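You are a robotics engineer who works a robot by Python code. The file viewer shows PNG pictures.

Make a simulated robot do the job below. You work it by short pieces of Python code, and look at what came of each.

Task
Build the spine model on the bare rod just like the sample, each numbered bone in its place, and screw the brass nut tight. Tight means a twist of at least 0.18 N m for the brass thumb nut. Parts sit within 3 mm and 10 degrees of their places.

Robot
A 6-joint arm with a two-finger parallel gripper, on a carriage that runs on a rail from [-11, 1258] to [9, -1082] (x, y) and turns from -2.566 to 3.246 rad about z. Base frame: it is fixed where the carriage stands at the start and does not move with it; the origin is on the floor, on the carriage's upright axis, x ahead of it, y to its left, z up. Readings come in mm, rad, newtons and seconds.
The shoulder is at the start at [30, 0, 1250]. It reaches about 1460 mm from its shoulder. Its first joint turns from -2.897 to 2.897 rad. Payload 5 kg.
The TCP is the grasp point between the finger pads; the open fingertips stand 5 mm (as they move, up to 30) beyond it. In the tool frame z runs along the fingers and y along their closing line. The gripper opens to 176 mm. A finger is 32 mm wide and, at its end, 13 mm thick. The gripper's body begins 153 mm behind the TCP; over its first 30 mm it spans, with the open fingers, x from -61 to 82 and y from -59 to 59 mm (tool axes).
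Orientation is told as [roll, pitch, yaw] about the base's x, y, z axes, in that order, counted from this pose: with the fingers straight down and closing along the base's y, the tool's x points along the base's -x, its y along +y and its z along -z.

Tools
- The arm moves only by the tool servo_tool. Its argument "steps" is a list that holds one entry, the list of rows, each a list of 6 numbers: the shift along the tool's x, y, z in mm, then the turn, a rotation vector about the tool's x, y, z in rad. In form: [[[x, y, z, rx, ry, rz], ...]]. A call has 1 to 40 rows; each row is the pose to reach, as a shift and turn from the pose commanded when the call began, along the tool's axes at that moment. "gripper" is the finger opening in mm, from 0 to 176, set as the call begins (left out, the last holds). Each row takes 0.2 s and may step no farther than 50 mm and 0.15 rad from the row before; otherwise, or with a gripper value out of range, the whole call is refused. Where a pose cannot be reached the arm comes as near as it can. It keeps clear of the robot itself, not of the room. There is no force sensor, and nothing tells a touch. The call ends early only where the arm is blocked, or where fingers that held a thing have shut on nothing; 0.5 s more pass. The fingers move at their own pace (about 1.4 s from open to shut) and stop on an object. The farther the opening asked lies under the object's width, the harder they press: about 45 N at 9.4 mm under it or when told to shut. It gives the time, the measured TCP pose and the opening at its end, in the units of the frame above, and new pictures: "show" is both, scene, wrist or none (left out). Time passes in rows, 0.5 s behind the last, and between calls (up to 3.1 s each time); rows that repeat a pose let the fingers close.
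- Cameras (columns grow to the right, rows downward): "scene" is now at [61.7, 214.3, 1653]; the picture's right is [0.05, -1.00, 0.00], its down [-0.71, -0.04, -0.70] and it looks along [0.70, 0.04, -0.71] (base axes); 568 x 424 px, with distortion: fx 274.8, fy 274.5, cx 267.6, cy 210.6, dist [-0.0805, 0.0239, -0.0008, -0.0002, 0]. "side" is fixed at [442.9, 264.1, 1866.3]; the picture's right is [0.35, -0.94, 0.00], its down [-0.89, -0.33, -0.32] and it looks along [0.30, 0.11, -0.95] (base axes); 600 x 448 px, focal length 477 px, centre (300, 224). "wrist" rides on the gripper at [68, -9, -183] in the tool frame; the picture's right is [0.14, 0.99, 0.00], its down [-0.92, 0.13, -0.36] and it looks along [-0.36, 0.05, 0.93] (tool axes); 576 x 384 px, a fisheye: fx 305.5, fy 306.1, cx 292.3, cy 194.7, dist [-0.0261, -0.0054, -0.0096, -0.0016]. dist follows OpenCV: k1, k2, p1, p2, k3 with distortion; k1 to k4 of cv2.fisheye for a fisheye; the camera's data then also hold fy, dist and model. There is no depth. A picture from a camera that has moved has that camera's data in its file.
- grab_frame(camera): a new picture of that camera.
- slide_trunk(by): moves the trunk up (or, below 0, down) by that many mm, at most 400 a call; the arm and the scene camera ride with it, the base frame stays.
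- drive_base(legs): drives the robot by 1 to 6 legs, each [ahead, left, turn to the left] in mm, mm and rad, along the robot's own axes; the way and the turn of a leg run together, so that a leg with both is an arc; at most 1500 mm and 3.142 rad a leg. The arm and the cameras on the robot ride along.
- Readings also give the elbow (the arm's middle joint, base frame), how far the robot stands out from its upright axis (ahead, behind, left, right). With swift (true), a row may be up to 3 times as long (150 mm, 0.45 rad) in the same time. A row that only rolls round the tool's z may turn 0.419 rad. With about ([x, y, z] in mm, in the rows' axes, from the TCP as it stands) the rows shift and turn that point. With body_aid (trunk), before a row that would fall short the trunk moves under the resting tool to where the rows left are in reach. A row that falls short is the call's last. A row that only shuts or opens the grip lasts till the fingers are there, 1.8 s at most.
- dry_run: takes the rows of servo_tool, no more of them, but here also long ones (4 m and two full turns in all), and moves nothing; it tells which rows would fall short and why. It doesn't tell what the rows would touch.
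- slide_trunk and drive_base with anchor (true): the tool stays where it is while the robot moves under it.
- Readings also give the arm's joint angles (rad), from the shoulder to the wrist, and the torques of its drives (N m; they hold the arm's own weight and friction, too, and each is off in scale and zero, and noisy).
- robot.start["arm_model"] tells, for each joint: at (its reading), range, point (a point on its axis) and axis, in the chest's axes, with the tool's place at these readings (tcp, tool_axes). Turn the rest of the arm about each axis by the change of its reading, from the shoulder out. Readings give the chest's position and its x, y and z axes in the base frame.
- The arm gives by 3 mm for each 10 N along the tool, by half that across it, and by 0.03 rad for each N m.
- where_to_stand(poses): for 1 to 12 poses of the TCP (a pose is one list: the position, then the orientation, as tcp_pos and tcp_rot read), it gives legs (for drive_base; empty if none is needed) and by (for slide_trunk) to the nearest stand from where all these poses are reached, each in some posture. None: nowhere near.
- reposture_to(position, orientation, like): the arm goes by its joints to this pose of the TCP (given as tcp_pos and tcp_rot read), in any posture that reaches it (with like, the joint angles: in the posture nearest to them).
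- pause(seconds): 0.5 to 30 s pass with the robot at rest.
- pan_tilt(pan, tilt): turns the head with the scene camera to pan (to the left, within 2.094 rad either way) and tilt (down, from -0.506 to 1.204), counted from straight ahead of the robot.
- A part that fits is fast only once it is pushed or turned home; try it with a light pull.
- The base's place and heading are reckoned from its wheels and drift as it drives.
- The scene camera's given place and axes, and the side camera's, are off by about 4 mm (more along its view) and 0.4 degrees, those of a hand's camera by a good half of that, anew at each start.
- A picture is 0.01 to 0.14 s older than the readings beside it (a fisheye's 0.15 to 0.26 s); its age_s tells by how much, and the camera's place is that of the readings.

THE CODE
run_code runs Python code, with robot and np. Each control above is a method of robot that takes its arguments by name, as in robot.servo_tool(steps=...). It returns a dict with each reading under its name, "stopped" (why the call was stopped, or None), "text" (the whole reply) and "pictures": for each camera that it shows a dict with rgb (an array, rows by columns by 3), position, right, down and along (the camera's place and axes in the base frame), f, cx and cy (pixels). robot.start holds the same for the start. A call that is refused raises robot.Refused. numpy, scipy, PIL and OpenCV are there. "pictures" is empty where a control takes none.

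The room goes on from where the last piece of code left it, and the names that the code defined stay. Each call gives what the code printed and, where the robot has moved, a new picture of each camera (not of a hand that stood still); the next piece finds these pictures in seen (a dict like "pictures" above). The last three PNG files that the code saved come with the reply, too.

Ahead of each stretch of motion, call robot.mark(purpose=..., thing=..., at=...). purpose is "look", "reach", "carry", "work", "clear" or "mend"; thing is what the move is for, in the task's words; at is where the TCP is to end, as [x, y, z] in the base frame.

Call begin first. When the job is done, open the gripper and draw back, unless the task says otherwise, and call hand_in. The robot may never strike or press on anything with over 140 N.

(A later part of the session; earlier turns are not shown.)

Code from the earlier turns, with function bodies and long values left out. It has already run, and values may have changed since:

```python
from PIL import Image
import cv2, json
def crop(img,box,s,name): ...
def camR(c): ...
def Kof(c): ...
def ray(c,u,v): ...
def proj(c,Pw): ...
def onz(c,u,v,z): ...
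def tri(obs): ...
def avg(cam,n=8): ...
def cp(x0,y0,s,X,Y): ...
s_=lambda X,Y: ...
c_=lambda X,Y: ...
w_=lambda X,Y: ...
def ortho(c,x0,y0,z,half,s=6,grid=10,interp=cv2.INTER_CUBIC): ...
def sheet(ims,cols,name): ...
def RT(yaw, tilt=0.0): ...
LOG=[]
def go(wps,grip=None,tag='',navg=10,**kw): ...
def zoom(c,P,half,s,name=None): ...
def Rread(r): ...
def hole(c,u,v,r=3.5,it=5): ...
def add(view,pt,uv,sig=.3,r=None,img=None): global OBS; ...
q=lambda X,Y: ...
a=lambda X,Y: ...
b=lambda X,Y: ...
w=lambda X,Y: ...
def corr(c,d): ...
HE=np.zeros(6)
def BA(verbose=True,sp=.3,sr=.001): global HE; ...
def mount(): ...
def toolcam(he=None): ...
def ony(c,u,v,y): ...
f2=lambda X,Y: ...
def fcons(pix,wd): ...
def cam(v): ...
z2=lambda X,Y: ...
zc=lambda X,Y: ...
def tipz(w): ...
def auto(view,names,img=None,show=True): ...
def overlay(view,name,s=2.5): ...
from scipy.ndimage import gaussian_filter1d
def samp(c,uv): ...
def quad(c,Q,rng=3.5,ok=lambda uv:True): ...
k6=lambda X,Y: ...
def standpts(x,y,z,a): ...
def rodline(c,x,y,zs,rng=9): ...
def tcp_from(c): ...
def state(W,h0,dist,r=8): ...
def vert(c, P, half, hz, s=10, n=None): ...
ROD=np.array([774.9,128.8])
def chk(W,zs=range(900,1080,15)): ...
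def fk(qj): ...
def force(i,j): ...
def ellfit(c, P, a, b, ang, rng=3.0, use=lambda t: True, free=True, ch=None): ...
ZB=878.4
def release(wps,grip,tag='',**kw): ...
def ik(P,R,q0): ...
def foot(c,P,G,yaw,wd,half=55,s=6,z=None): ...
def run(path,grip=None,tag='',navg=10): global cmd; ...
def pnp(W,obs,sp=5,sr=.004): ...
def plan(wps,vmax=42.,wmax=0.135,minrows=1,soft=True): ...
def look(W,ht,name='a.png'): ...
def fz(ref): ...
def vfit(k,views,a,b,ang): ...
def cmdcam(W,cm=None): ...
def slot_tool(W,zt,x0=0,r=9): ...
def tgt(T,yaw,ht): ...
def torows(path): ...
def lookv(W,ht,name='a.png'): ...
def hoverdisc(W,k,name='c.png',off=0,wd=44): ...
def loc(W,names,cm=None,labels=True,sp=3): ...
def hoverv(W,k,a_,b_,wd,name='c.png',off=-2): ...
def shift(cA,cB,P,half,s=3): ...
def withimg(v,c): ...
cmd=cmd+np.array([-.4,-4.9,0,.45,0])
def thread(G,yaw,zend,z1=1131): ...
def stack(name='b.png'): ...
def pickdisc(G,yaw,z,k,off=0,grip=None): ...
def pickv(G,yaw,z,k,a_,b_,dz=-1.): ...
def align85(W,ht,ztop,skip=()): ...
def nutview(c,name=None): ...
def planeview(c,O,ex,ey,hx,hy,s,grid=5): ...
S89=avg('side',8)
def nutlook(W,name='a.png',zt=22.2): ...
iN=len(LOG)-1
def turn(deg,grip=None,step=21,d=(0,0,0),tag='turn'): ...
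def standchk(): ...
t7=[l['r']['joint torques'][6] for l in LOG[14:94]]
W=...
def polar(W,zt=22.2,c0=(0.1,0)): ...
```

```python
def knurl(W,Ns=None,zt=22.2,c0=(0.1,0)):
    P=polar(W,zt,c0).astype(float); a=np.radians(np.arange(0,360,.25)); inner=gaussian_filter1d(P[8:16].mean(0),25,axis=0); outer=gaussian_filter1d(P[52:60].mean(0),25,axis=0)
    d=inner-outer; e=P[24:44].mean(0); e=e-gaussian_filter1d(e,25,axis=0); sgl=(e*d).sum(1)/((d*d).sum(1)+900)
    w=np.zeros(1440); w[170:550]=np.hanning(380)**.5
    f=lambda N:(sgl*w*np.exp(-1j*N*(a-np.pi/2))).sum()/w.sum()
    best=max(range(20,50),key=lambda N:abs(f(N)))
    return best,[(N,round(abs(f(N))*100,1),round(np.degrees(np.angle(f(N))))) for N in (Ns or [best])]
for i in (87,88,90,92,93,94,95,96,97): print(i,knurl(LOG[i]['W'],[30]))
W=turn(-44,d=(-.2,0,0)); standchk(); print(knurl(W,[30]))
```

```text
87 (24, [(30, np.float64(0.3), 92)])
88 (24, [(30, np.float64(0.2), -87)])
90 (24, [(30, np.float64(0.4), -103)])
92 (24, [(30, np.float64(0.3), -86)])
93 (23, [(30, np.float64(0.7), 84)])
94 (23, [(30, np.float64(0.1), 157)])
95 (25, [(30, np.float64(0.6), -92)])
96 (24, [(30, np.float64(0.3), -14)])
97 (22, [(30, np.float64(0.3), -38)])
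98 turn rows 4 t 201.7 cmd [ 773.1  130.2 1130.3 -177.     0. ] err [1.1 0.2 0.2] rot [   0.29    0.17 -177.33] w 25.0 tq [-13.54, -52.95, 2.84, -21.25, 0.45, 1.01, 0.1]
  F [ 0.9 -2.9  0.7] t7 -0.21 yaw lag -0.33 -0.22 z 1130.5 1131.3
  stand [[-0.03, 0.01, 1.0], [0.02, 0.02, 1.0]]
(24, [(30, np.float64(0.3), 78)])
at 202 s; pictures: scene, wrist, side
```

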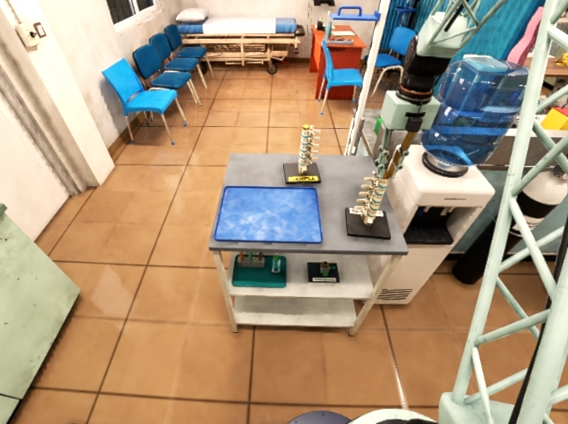

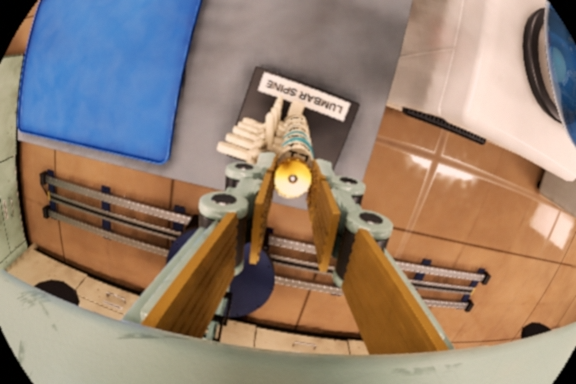

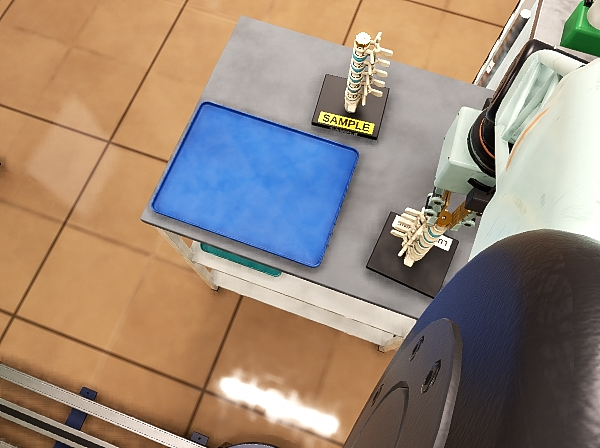

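```python
import inspect
W=avg('wrist',8)
cw,cs,cc=nutlook(W)
from PIL import Image
Image.fromarray(W['rgb']).resize((1152,768),Image.LANCZOS).save('w.png')
for i in range(88,99):
    r=LOG[i]['r']; print(i,LOG[i]['tag'],LOG[i]['cmd'].round(1),r['tcp_pos'],np.degrees(r['tcp_rot']).round(2),r['width'],r['joint torques'])
print(iN)
```

```text
label [array([ 1.3, -2.4]), array([ 1.1, -1. ]), array([-5.2, -0.2]), array([-5.5, -1.6])]
nut cmd [ 772.9   130.19 1108.1 ] side [ 776.49  127.16 1108.1 ]
88 grip nut [973.2 207.4 893.4  10.    0. ] [975.0, 205.6, 894.1] [-0.23 -0.23  9.68] 25.7 [-11.92, -74.66, 2.48, -21.65, -0.26, 0.41, 0.39]
89 nut near tip [ 803.2  117.5 1149.   157.     0. ] [803.1, 117.8, 1149.2] [  0.11   0.   156.82] 25.7 [-11.48, -56.4, 2.53, -22.78, -0.21, 0.59, 0.44]
90 nut over tip [ 773.4  130.4 1144.8  157.     0. ] [773.8, 132.3, 1145.8] [  0.11   0.   156.82] 25.7 [-11.91, -55.02, 1.66, -21.56, -0.22, 0.5, 0.29]
91 nut on [ 772.7  130.6 1138.8  157.     0. ] [774.4, 130.4, 1138.7] [  0.11  -0.11 156.82] 25.7 [-11.35, -54.5, 3.37, -21.08, -0.24, 0.2, 0.36]
92 nut on [ 772.7  130.6 1134.5  157.     0. ] [773.7, 131.0, 1135.2] [  0.11   0.   156.82] 25.7 [-11.85, -54.55, 2.12, -21.06, -0.15, 0.54, 0.22]
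93 nut on [ 772.7  130.6 1130.3  157.     0. ] [774.1, 129.1, 1131.9] [  0.11   0.   156.82] 25.0 [-12.14, -51.15, 2.58, -19.25, -0.05, 0.29, 0.27]
94 turn [ 772.7  130.6 1130.3   85.     0. ] [775.1, 131.7, 1132.8] [-0.23  0.06 85.03] 25.0 [-11.06, -52.14, 2.41, -17.6, -0.26, 1.54, 0.24]
95 turn [ 772.7  130.6 1130.3   -2.     0. ] [775.5, 130.5, 1133.0] [-0.4  -0.52 -2.18] 25.0 [-13.6, -50.5, 2.28, -14.72, 0.44, 2.4, 0.38]
96 turn [ 772.7  130.6 1130.3  -89.     0. ] [774.7, 128.9, 1132.5] [  0.29   0.   -88.98] 25.0 [-15.91, -53.15, 2.18, -17.18, -0.08, 1.64, 0.67]
97 turn [ 773.3  130.2 1130.3 -133.     0. ] [774.3, 129.4, 1132.2] [   0.06   -0.29 -132.98] 25.0 [-13.45, -53.29, 2.39, -21.64, 0.54, -0.56, 0.34]
98 turn [ 773.1  130.2 1130.3 -177.     0. ] [774.2, 130.5, 1130.5] [   0.29    0.17 -177.33] 25.0 [-13.54, -52.95, 2.84, -21.25, 0.45, 1.01, 0.1]
90
at 202 s; pictures: a.png, w.png
```

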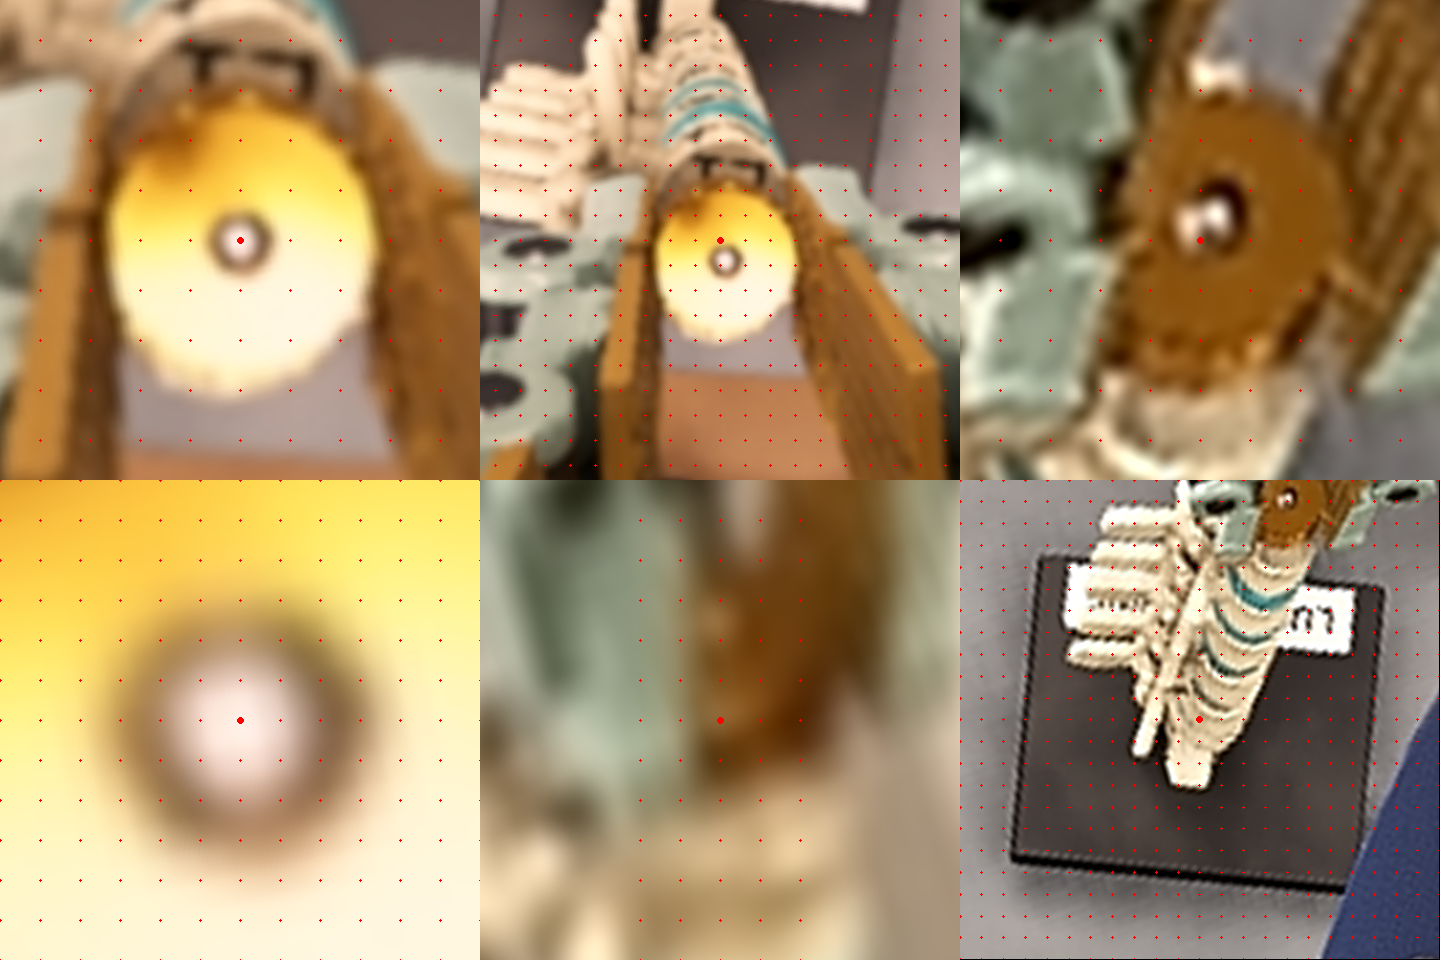

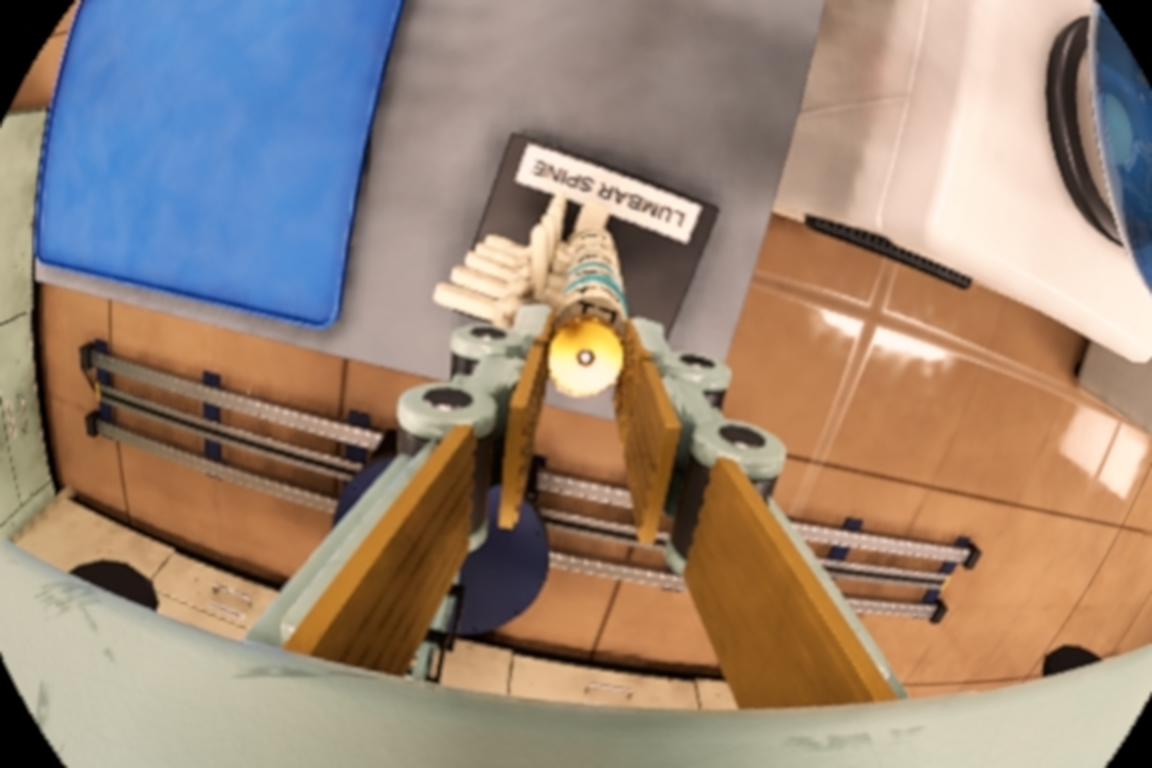

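```python
def windback(to=157,z=1130.0,xy=(773.1,130.1),lift=6,op=32):
    c0=cmd.copy(); top=c0[2]+lift
    a=np.array([xy[0],xy[1],top,c0[3]+7,0]); b=np.array([xy[0],xy[1],top,to-7,0])
    n=int(np.ceil((b[3]-a[3])/22.5))+1; w=np.ones(n); w[0]=.65; w[-1]=.65; s=np.cumsum(w)/w.sum()
    path=[c0,a]+[a+(b-a)*t for t in s]+[np.array([xy[0],xy[1],z,to,0])]
    return run(path,grip=op,tag='wind back',navg=8)
robot.mark(purpose='work',thing='brass nut',at=[773.1,130.1,1130.0])
W=windback()
print(fz(iN)); standchk()
cw,cs,cc=nutlook(W)
Image.fromarray(W['rgb']).resize((1152,768),Image.LANCZOS).save('w.png')
```

```text
99 wind back rows 19 t 206.7 cmd [ 773.1  130.1 1130.   157.     0. ] err [1.  0.9 0.2] rot [  0.     0.06 156.99] w 31.7 tq [-12.38, -54.18, 2.36, -20.88, -0.38, 0.51, 0.36]
[0.1 0.4 1.4]
  stand [[-0.03, 0.0, 1.0], [0.02, 0.01, 1.0]]
label [array([-3.1,  1.9]), array([-3.1,  1.4]), array([-0.6,  1.6]), array([-0.6,  1.7])]
nut cmd [ 772.9   130.13 1107.8 ] side [ 776.61  127.54 1107.8 ]
at 207 s; pictures: scene, wrist, side, a.png, w.png
```

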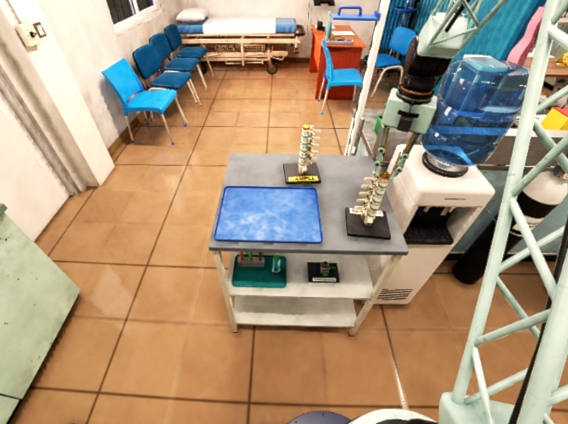

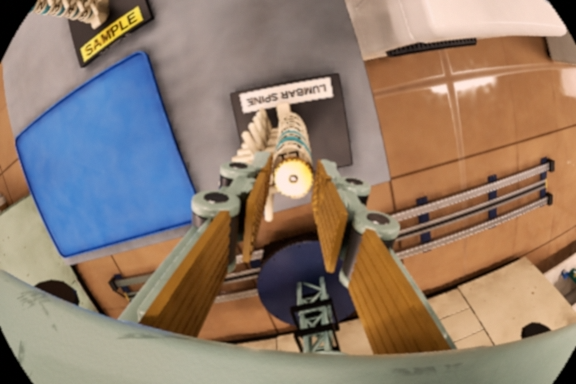

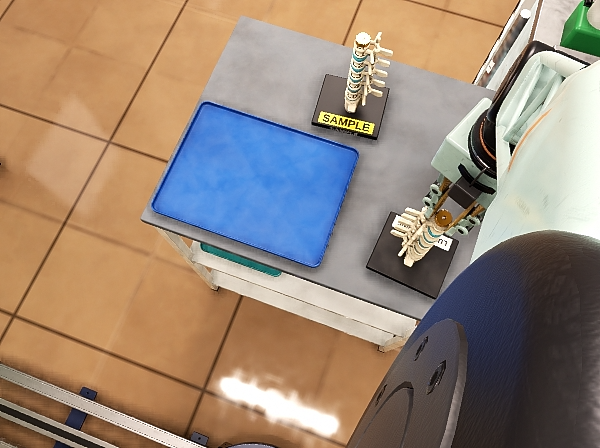

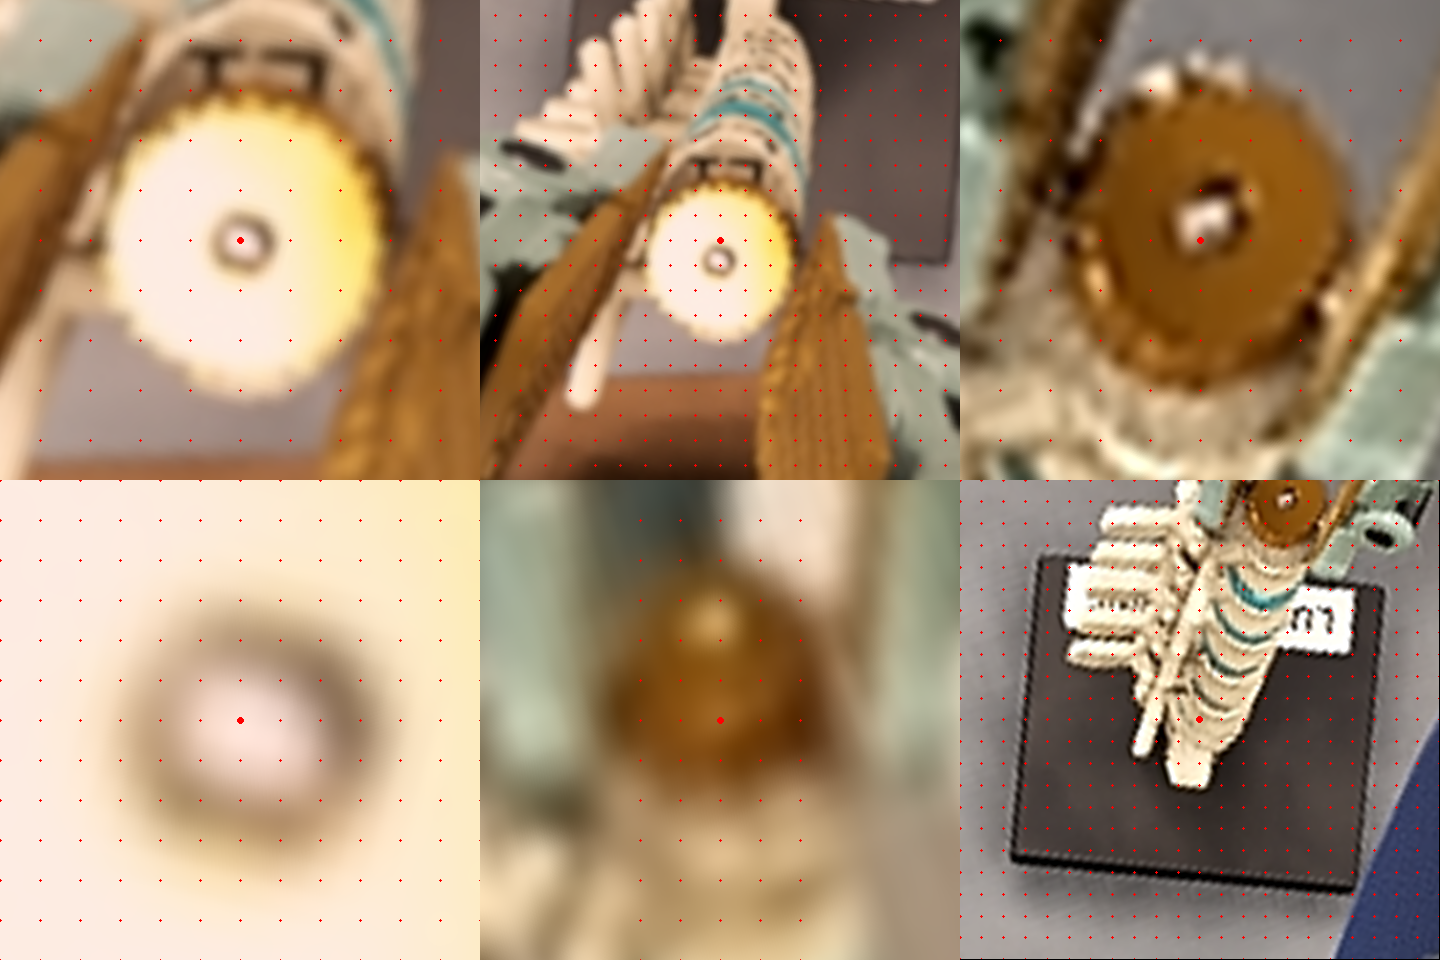

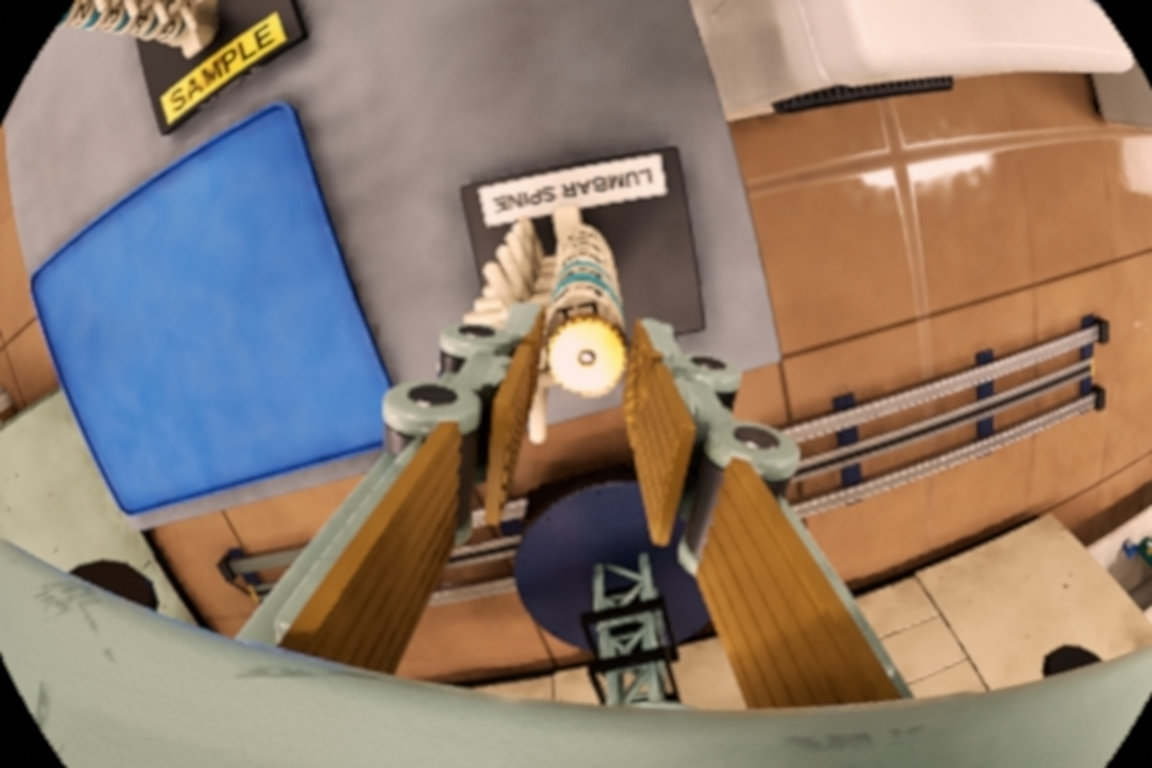

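```python
robot.mark(purpose='work',thing='brass nut',at=[773.1,130.1,1129.8])
W=run([cmd.copy()],grip=22,tag='regrip'); print('  F',fz(iN),'knurl',knurl(W,[24]))
W=turn(-84,d=(0,0,-.2)); print('  knurl',knurl(W,[24])); standchk()
cw,cs,cc=nutlook(W)
```

```text
100 regrip rows 1 t 207.3 cmd [ 773.1  130.1 1130.   157.     0. ] err [0.8 0.6 0.3] rot [  0.     0.11 157.11] w 26.9 tq [-11.97, -54.79, 3.02, -21.14, 0.1, 0.4, 0.1]
  F [-0.4 -1.1  0.9] knurl (21, [(24, np.float64(0.8), 137)])
101 turn rows 5 t 208.8 cmd [ 773.1  130.1 1129.8   73.     0. ] err [2.5 1.8 1. ] rot [-0.06 -0.17 72.42] w 26.9 tq [-8.74, -54.05, 1.59, -19.17, -1.0, 0.26, 0.25]
  F [0.1 3.5 4.1] t7 -0.06 yaw lag -0.58 -0.44 z 1130.8 1131.9
  knurl (24, [(24, np.float64(1.3), 125)])
  stand [[-0.02, 0.0, 1.0], [0.01, 0.01, 1.0]]
label [array([ 2.2, -3.5]), array([-3.7, -2.9]), array([-3.9, -3. ]), array([-7.3, -2.9])]
nut cmd [ 773.11  130.31 1107.6 ] side [ 776.8  129.  1107.6]
at 209 s; pictures: scene, wrist, side, a.png
```

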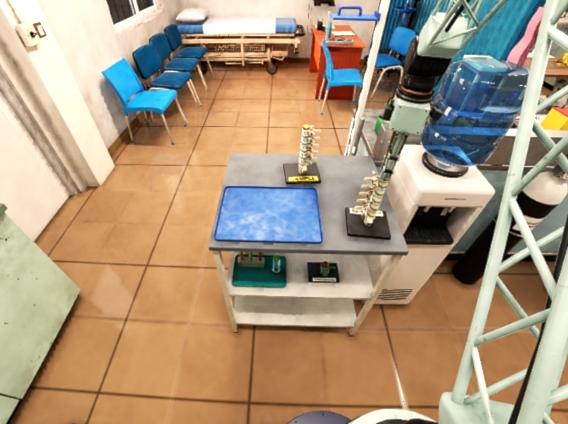

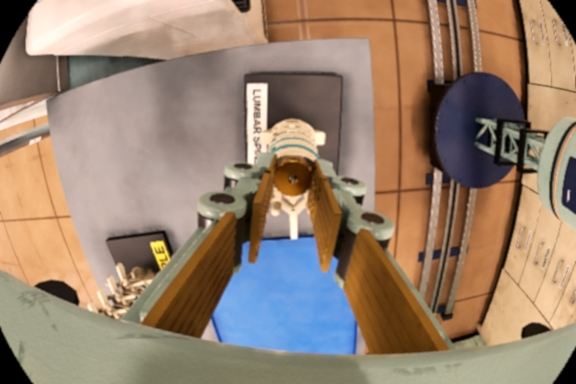

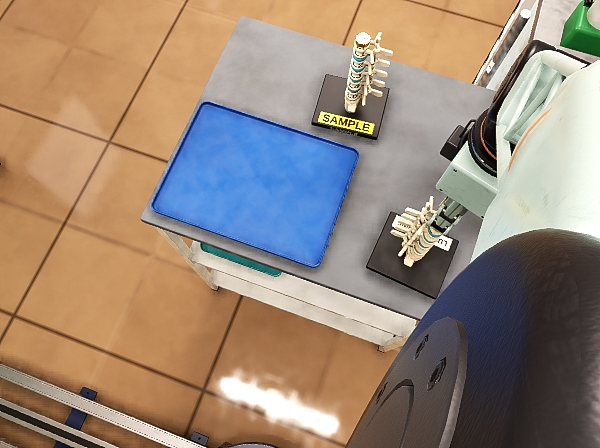

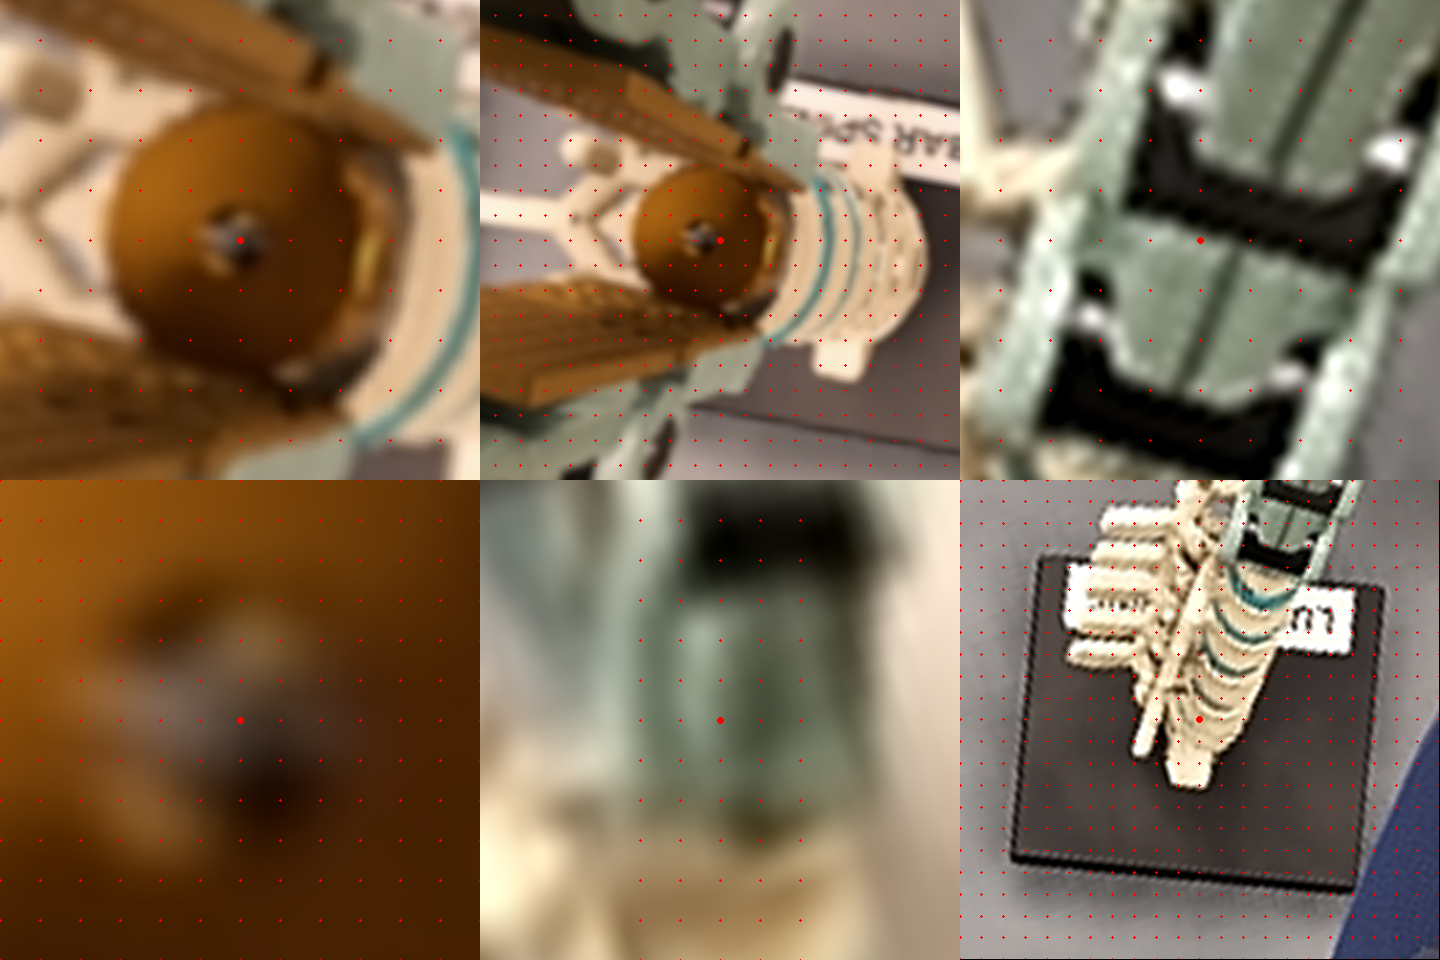

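```python
wrap=lambda a:(a+180)%360-180
def load():
    r=LOG[-1]['r']; return r['joint torques'][6]-.30, wrap(np.degrees(r['tcp_rot'][2])-cmd[3])
for k in range(3):
    W=turn(-83,d=(0,0,-.05)); print('  knurl',knurl(W,[24])); s=standchk()
    t7,lag=load()
    if s>.4 or t7>.22 or lag>.25: break
cw,cs,cc=nutlook(W)
```

```text
102 turn rows 5 t 210.3 cmd [ 773.1  130.1 1129.8  -10.     0. ] err [2.  1.  1.2] rot [  0.17  -0.29 -10.43] w 26.9 tq [-12.8, -54.57, 1.82, -18.1, -0.59, 1.77, 0.16]
  F [4.  0.4 1.2] t7 -0.15 yaw lag -0.43 -0.43 z 1130.9 1129.8
  knurl (25, [(24, np.float64(2.1), 111)])
  stand [[-0.05, 0.02, 1.0], [0.1, -0.03, 0.99]]
103 turn rows 5 t 211.7 cmd [ 773.1  130.1 1129.7  -93.     0. ] err [ 1.  -1.4  0.3] rot [  0.17  -0.34 -93.33] w 26.9 tq [-12.41, -54.38, 2.03, -18.49, 0.42, 1.87, 0.11]
  F [ 3.7 -3.   0.6] t7 -0.2 yaw lag -0.33 -0.33 z 1130.0 1130.3
  knurl (25, [(24, np.float64(0.6), 126)])
  stand [[-0.04, 0.01, 1.0], [0.02, 0.02, 1.0]]
104 turn rows 5 t 213.1 cmd [ 773.1  130.1 1129.6 -176.     0. ] err [ 0.5 -0.9  0.1] rot [   0.23    0.34 -176.53] w 26.9 tq [-13.29, -55.95, 1.45, -22.65, 0.45, 0.56, 0.28]
  F [-0.3 -2.7 -2.1] t7 -0.03 yaw lag -0.53 -0.49 z 1129.8 1130.7
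  knurl (20, [(24, np.float64(0.4), 177)])
  stand [[-0.04, 0.01, 1.0], [0.02, 0.03, 1.0]]
label [array([ 4. , -3.7]), array([ 3.7, -2.2]), array([-6. , -0.6]), array([-6.4, -2.9])]
nut cmd [ 772.9   130.04 1107.45] side [ 775.11  128.37 1107.45]
at 213 s; pictures: scene, wrist, side, a.png
```

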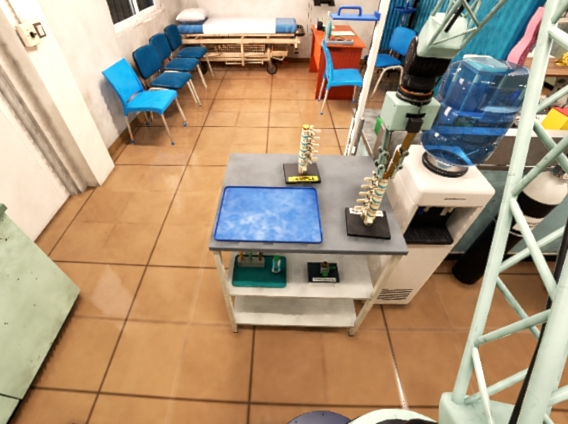

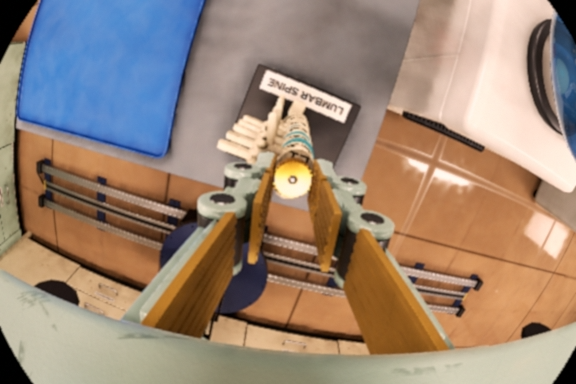

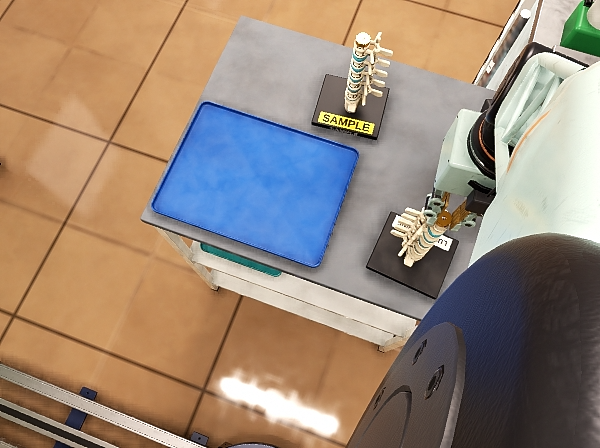

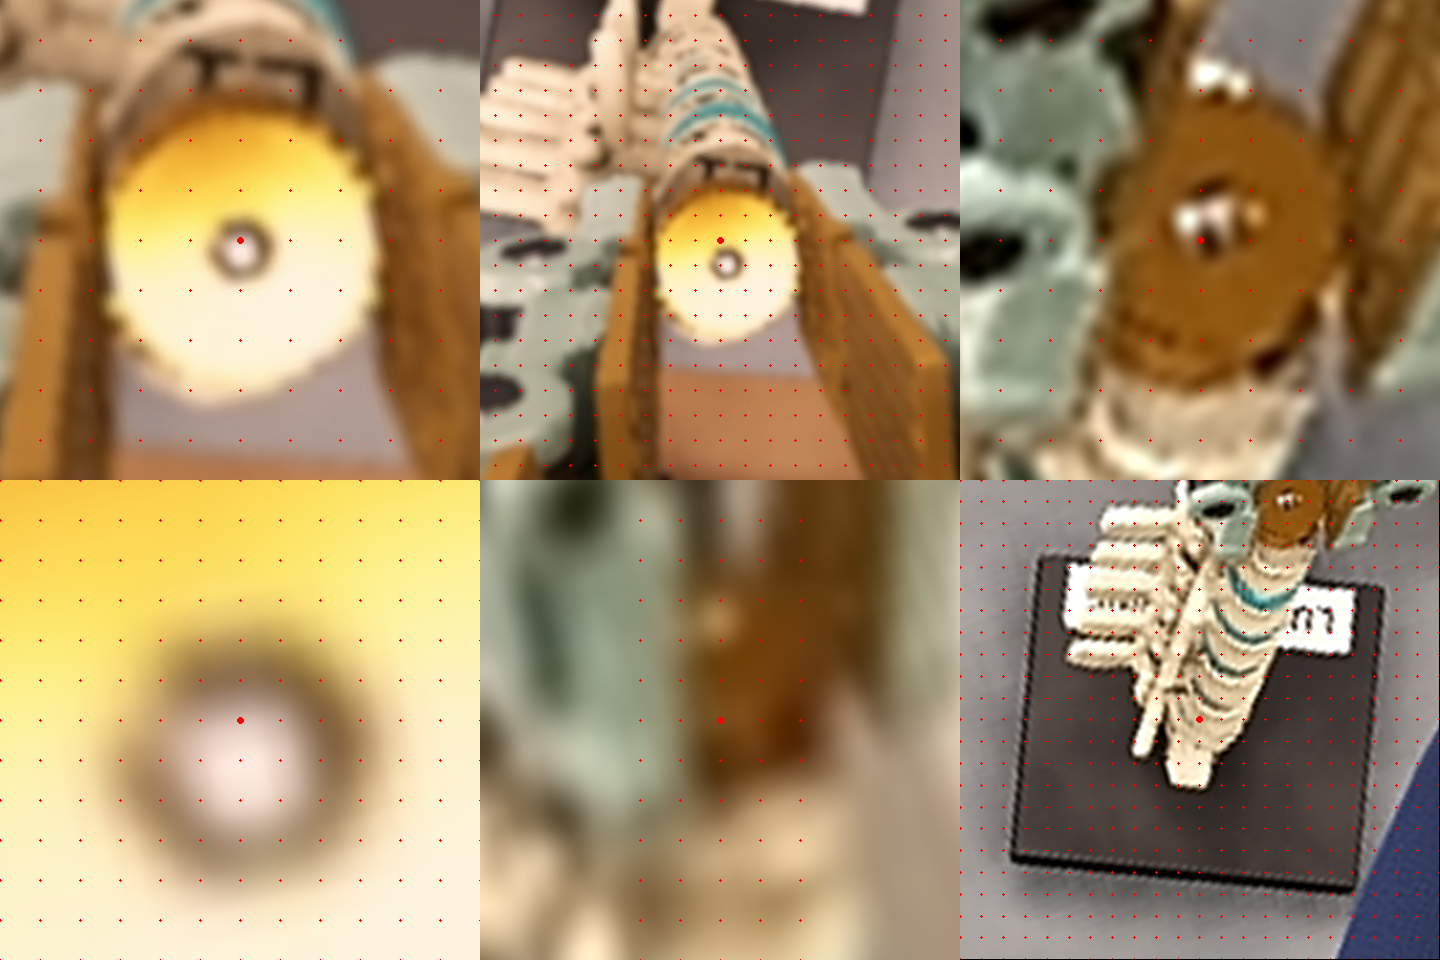

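```python
robot.mark(purpose='work',thing='brass nut',at=[773.1,130.1,1130.0])
W=windback()
print(fz(iN)); standchk()
cw,cs,cc=nutlook(W)
ims=[]
for i in (99,len(LOG)-1):
    L=LOG[i]; cw_=cmdcam(L['W']); cs_=withimg('S',L['S']); cc_=withimg('C',L['C']); Hn=[772.9,130.1,1107.8]
    ims+=[ortho(cw_,*Hn,20,s=12,grid=5),ortho(cs_,775,129,1107.8,20,s=12,grid=5),vert(cc_,[*ROD,1100],24,24,10)]
sheet(ims,3,'b.png')
```

```text
105 wind back rows 19 t 218.5 cmd [ 773.1  130.1 1130.   157.     0. ] err [ 0.5  0.9 -0.3] rot [  0.23   0.06 156.93] w 32.0 tq [-11.21, -55.01, 2.87, -21.06, -0.14, 0.31, 0.53]
[-0.5 -0.   1.1]
  stand [[-0.04, 0.01, 1.0], [0.02, 0.02, 1.0]]
label [array([-1.9,  1.9]), array([-1.9,  1.7]), array([-2. ,  1.4]), array([-1.6,  1.4])]
nut cmd [ 772.9   130.13 1107.8 ] side [ 774.88  128.48 1107.8 ]
at 219 s; pictures: scene, wrist, side, a.png, b.png
```

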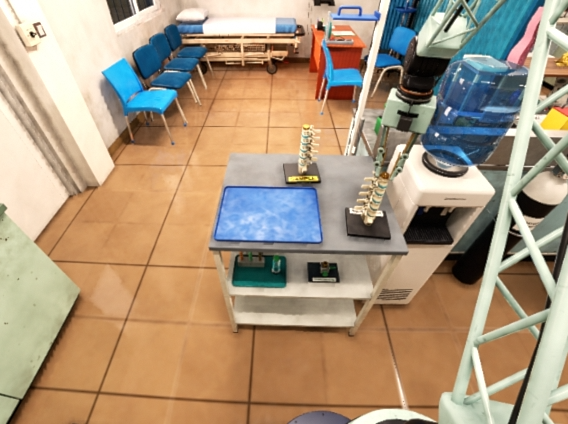

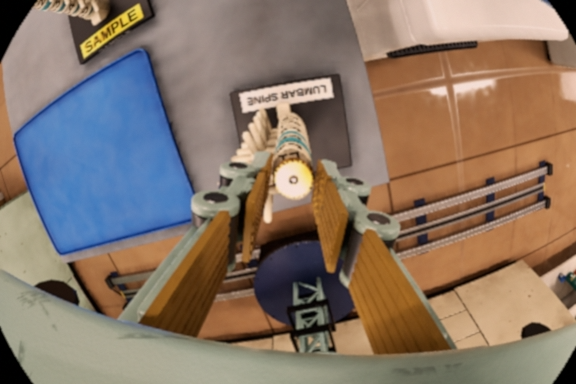

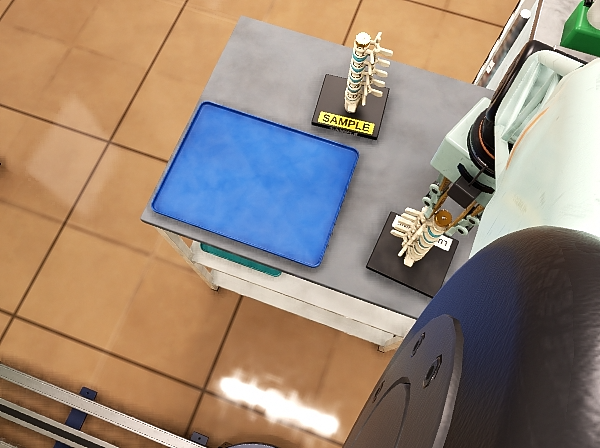

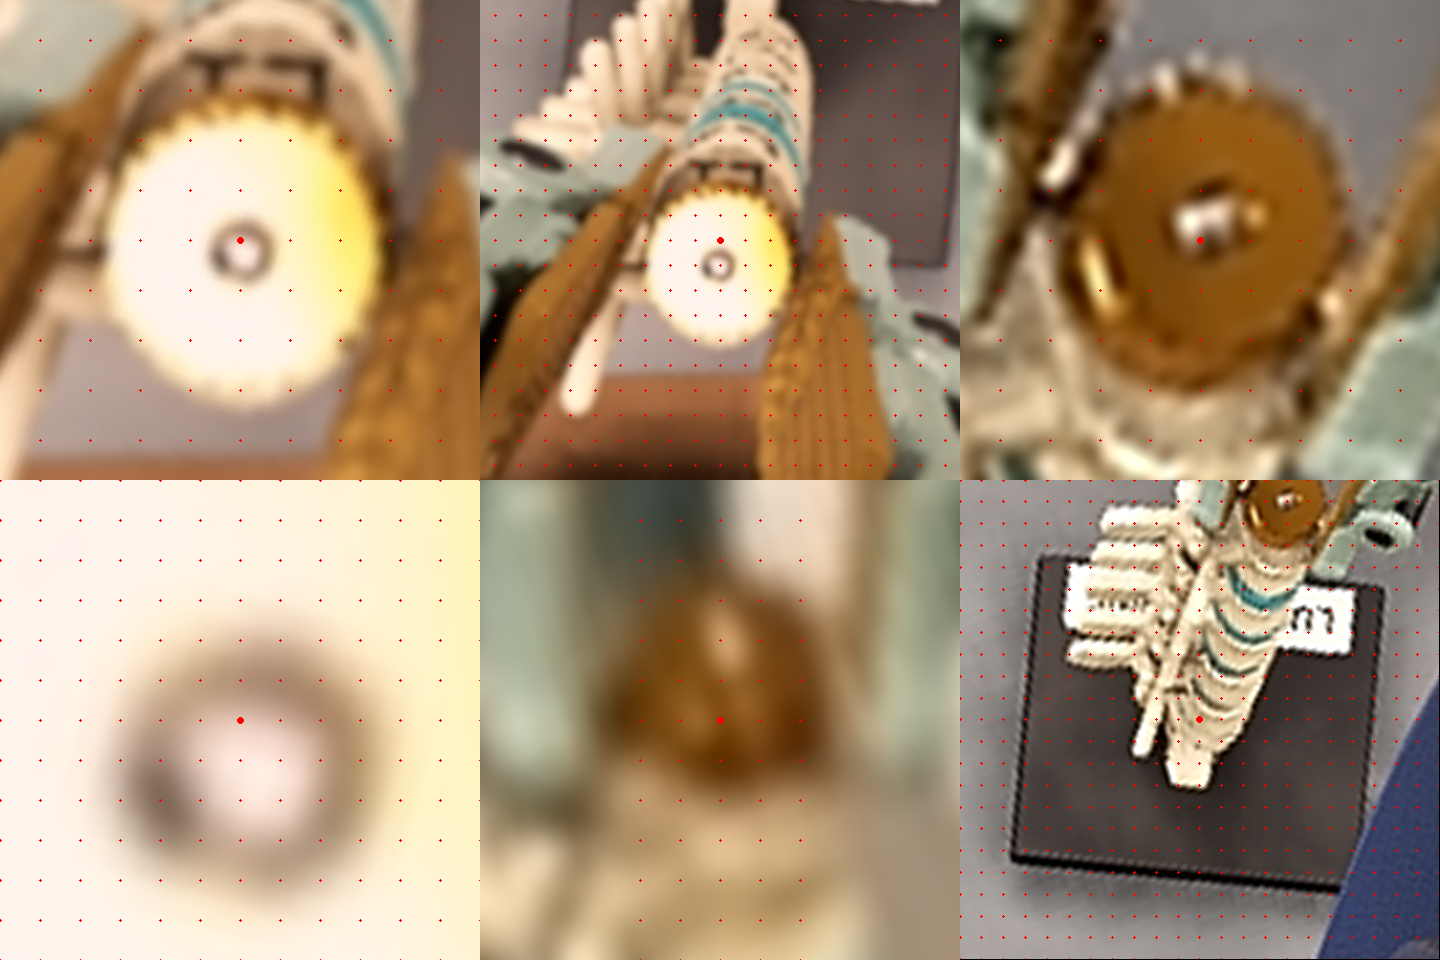

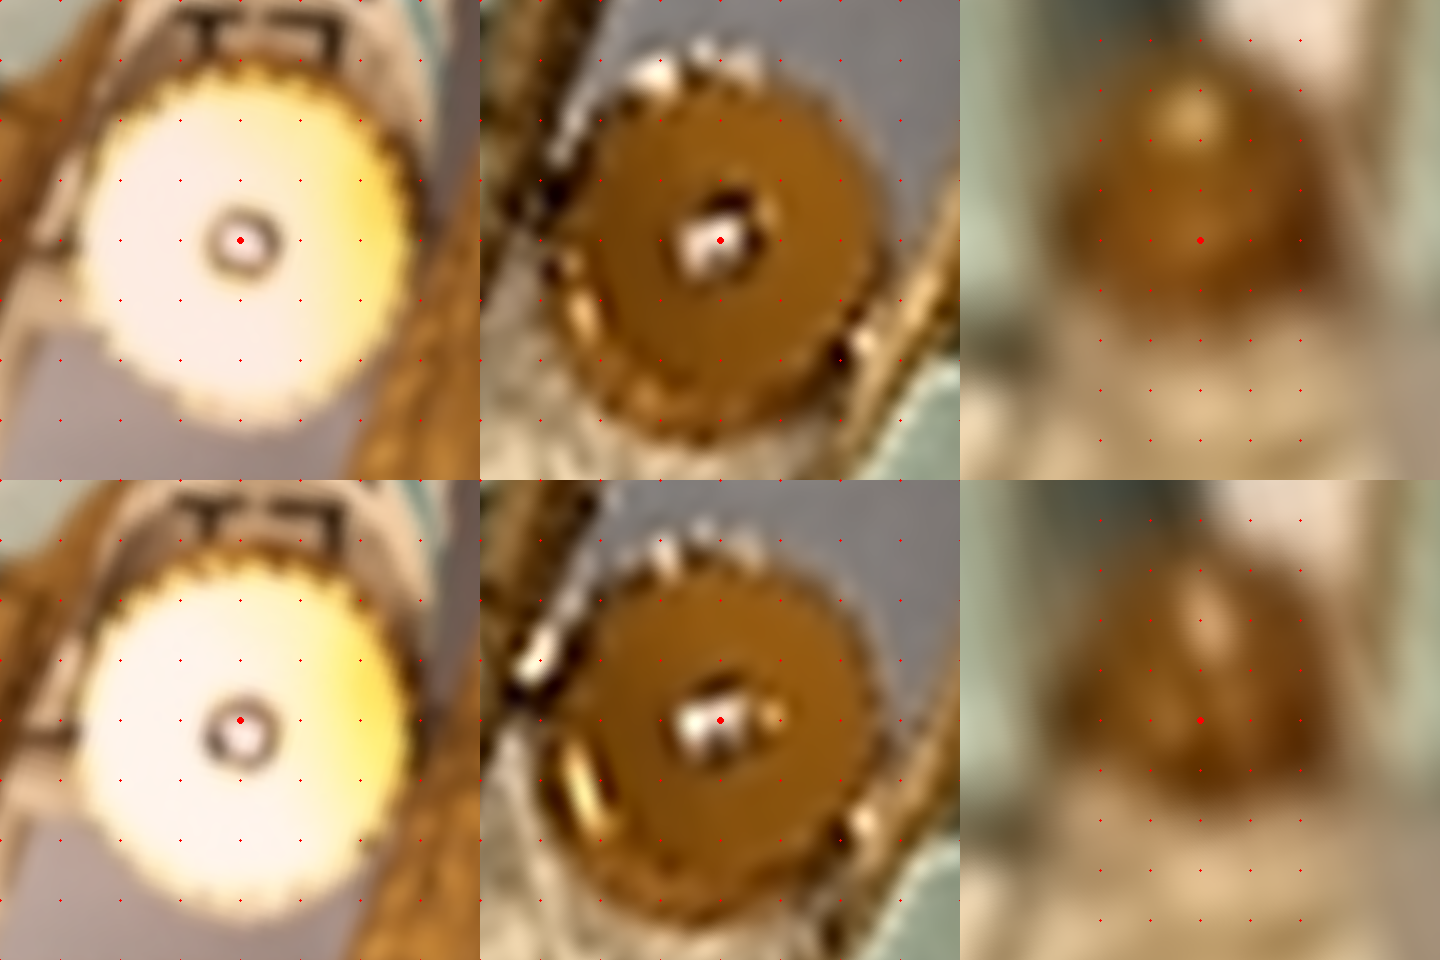

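```python
for i in (93,98,99,104,105):
    r=LOG[i]['r']; print(i,r['joint angles'],r['chest position'],r['robot x, y, heading'],r['elbow'])
Sx=avg('side',16); Cx=avg('scene',16); cs=withimg('S',Sx); cc=withimg('C',Cx)
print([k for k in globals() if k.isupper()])
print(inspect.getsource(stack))
stack()
```

```text
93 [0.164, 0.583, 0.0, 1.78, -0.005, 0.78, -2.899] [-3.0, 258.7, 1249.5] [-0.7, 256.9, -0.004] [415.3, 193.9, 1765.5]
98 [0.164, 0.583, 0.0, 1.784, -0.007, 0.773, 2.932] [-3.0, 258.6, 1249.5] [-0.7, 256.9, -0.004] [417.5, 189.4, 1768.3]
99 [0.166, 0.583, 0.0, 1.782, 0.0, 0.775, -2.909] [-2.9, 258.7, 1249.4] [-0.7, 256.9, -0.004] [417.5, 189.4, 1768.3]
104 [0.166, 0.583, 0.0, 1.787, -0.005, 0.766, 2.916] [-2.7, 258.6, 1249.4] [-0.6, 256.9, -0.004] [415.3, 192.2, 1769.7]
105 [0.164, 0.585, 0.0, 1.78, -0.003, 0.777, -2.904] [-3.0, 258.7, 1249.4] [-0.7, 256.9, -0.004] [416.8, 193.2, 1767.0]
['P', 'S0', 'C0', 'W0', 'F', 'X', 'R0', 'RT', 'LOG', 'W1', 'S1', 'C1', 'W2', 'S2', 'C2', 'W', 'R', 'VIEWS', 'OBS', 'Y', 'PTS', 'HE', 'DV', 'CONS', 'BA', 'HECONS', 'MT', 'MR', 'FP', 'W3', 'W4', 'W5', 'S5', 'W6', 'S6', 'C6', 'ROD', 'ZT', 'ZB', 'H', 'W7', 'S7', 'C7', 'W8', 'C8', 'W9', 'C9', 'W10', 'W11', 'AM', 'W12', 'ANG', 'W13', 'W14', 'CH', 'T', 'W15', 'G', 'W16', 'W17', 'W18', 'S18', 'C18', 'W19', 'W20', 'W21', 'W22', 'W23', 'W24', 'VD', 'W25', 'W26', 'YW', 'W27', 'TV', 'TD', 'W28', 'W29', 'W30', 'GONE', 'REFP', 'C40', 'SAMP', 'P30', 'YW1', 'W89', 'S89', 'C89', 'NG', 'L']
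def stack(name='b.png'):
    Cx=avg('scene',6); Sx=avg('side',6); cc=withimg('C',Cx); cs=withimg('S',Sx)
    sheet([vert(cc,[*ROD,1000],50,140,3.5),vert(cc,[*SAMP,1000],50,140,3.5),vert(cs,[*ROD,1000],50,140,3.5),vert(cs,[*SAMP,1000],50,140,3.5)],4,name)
at 219 s; pictures: b.png
```

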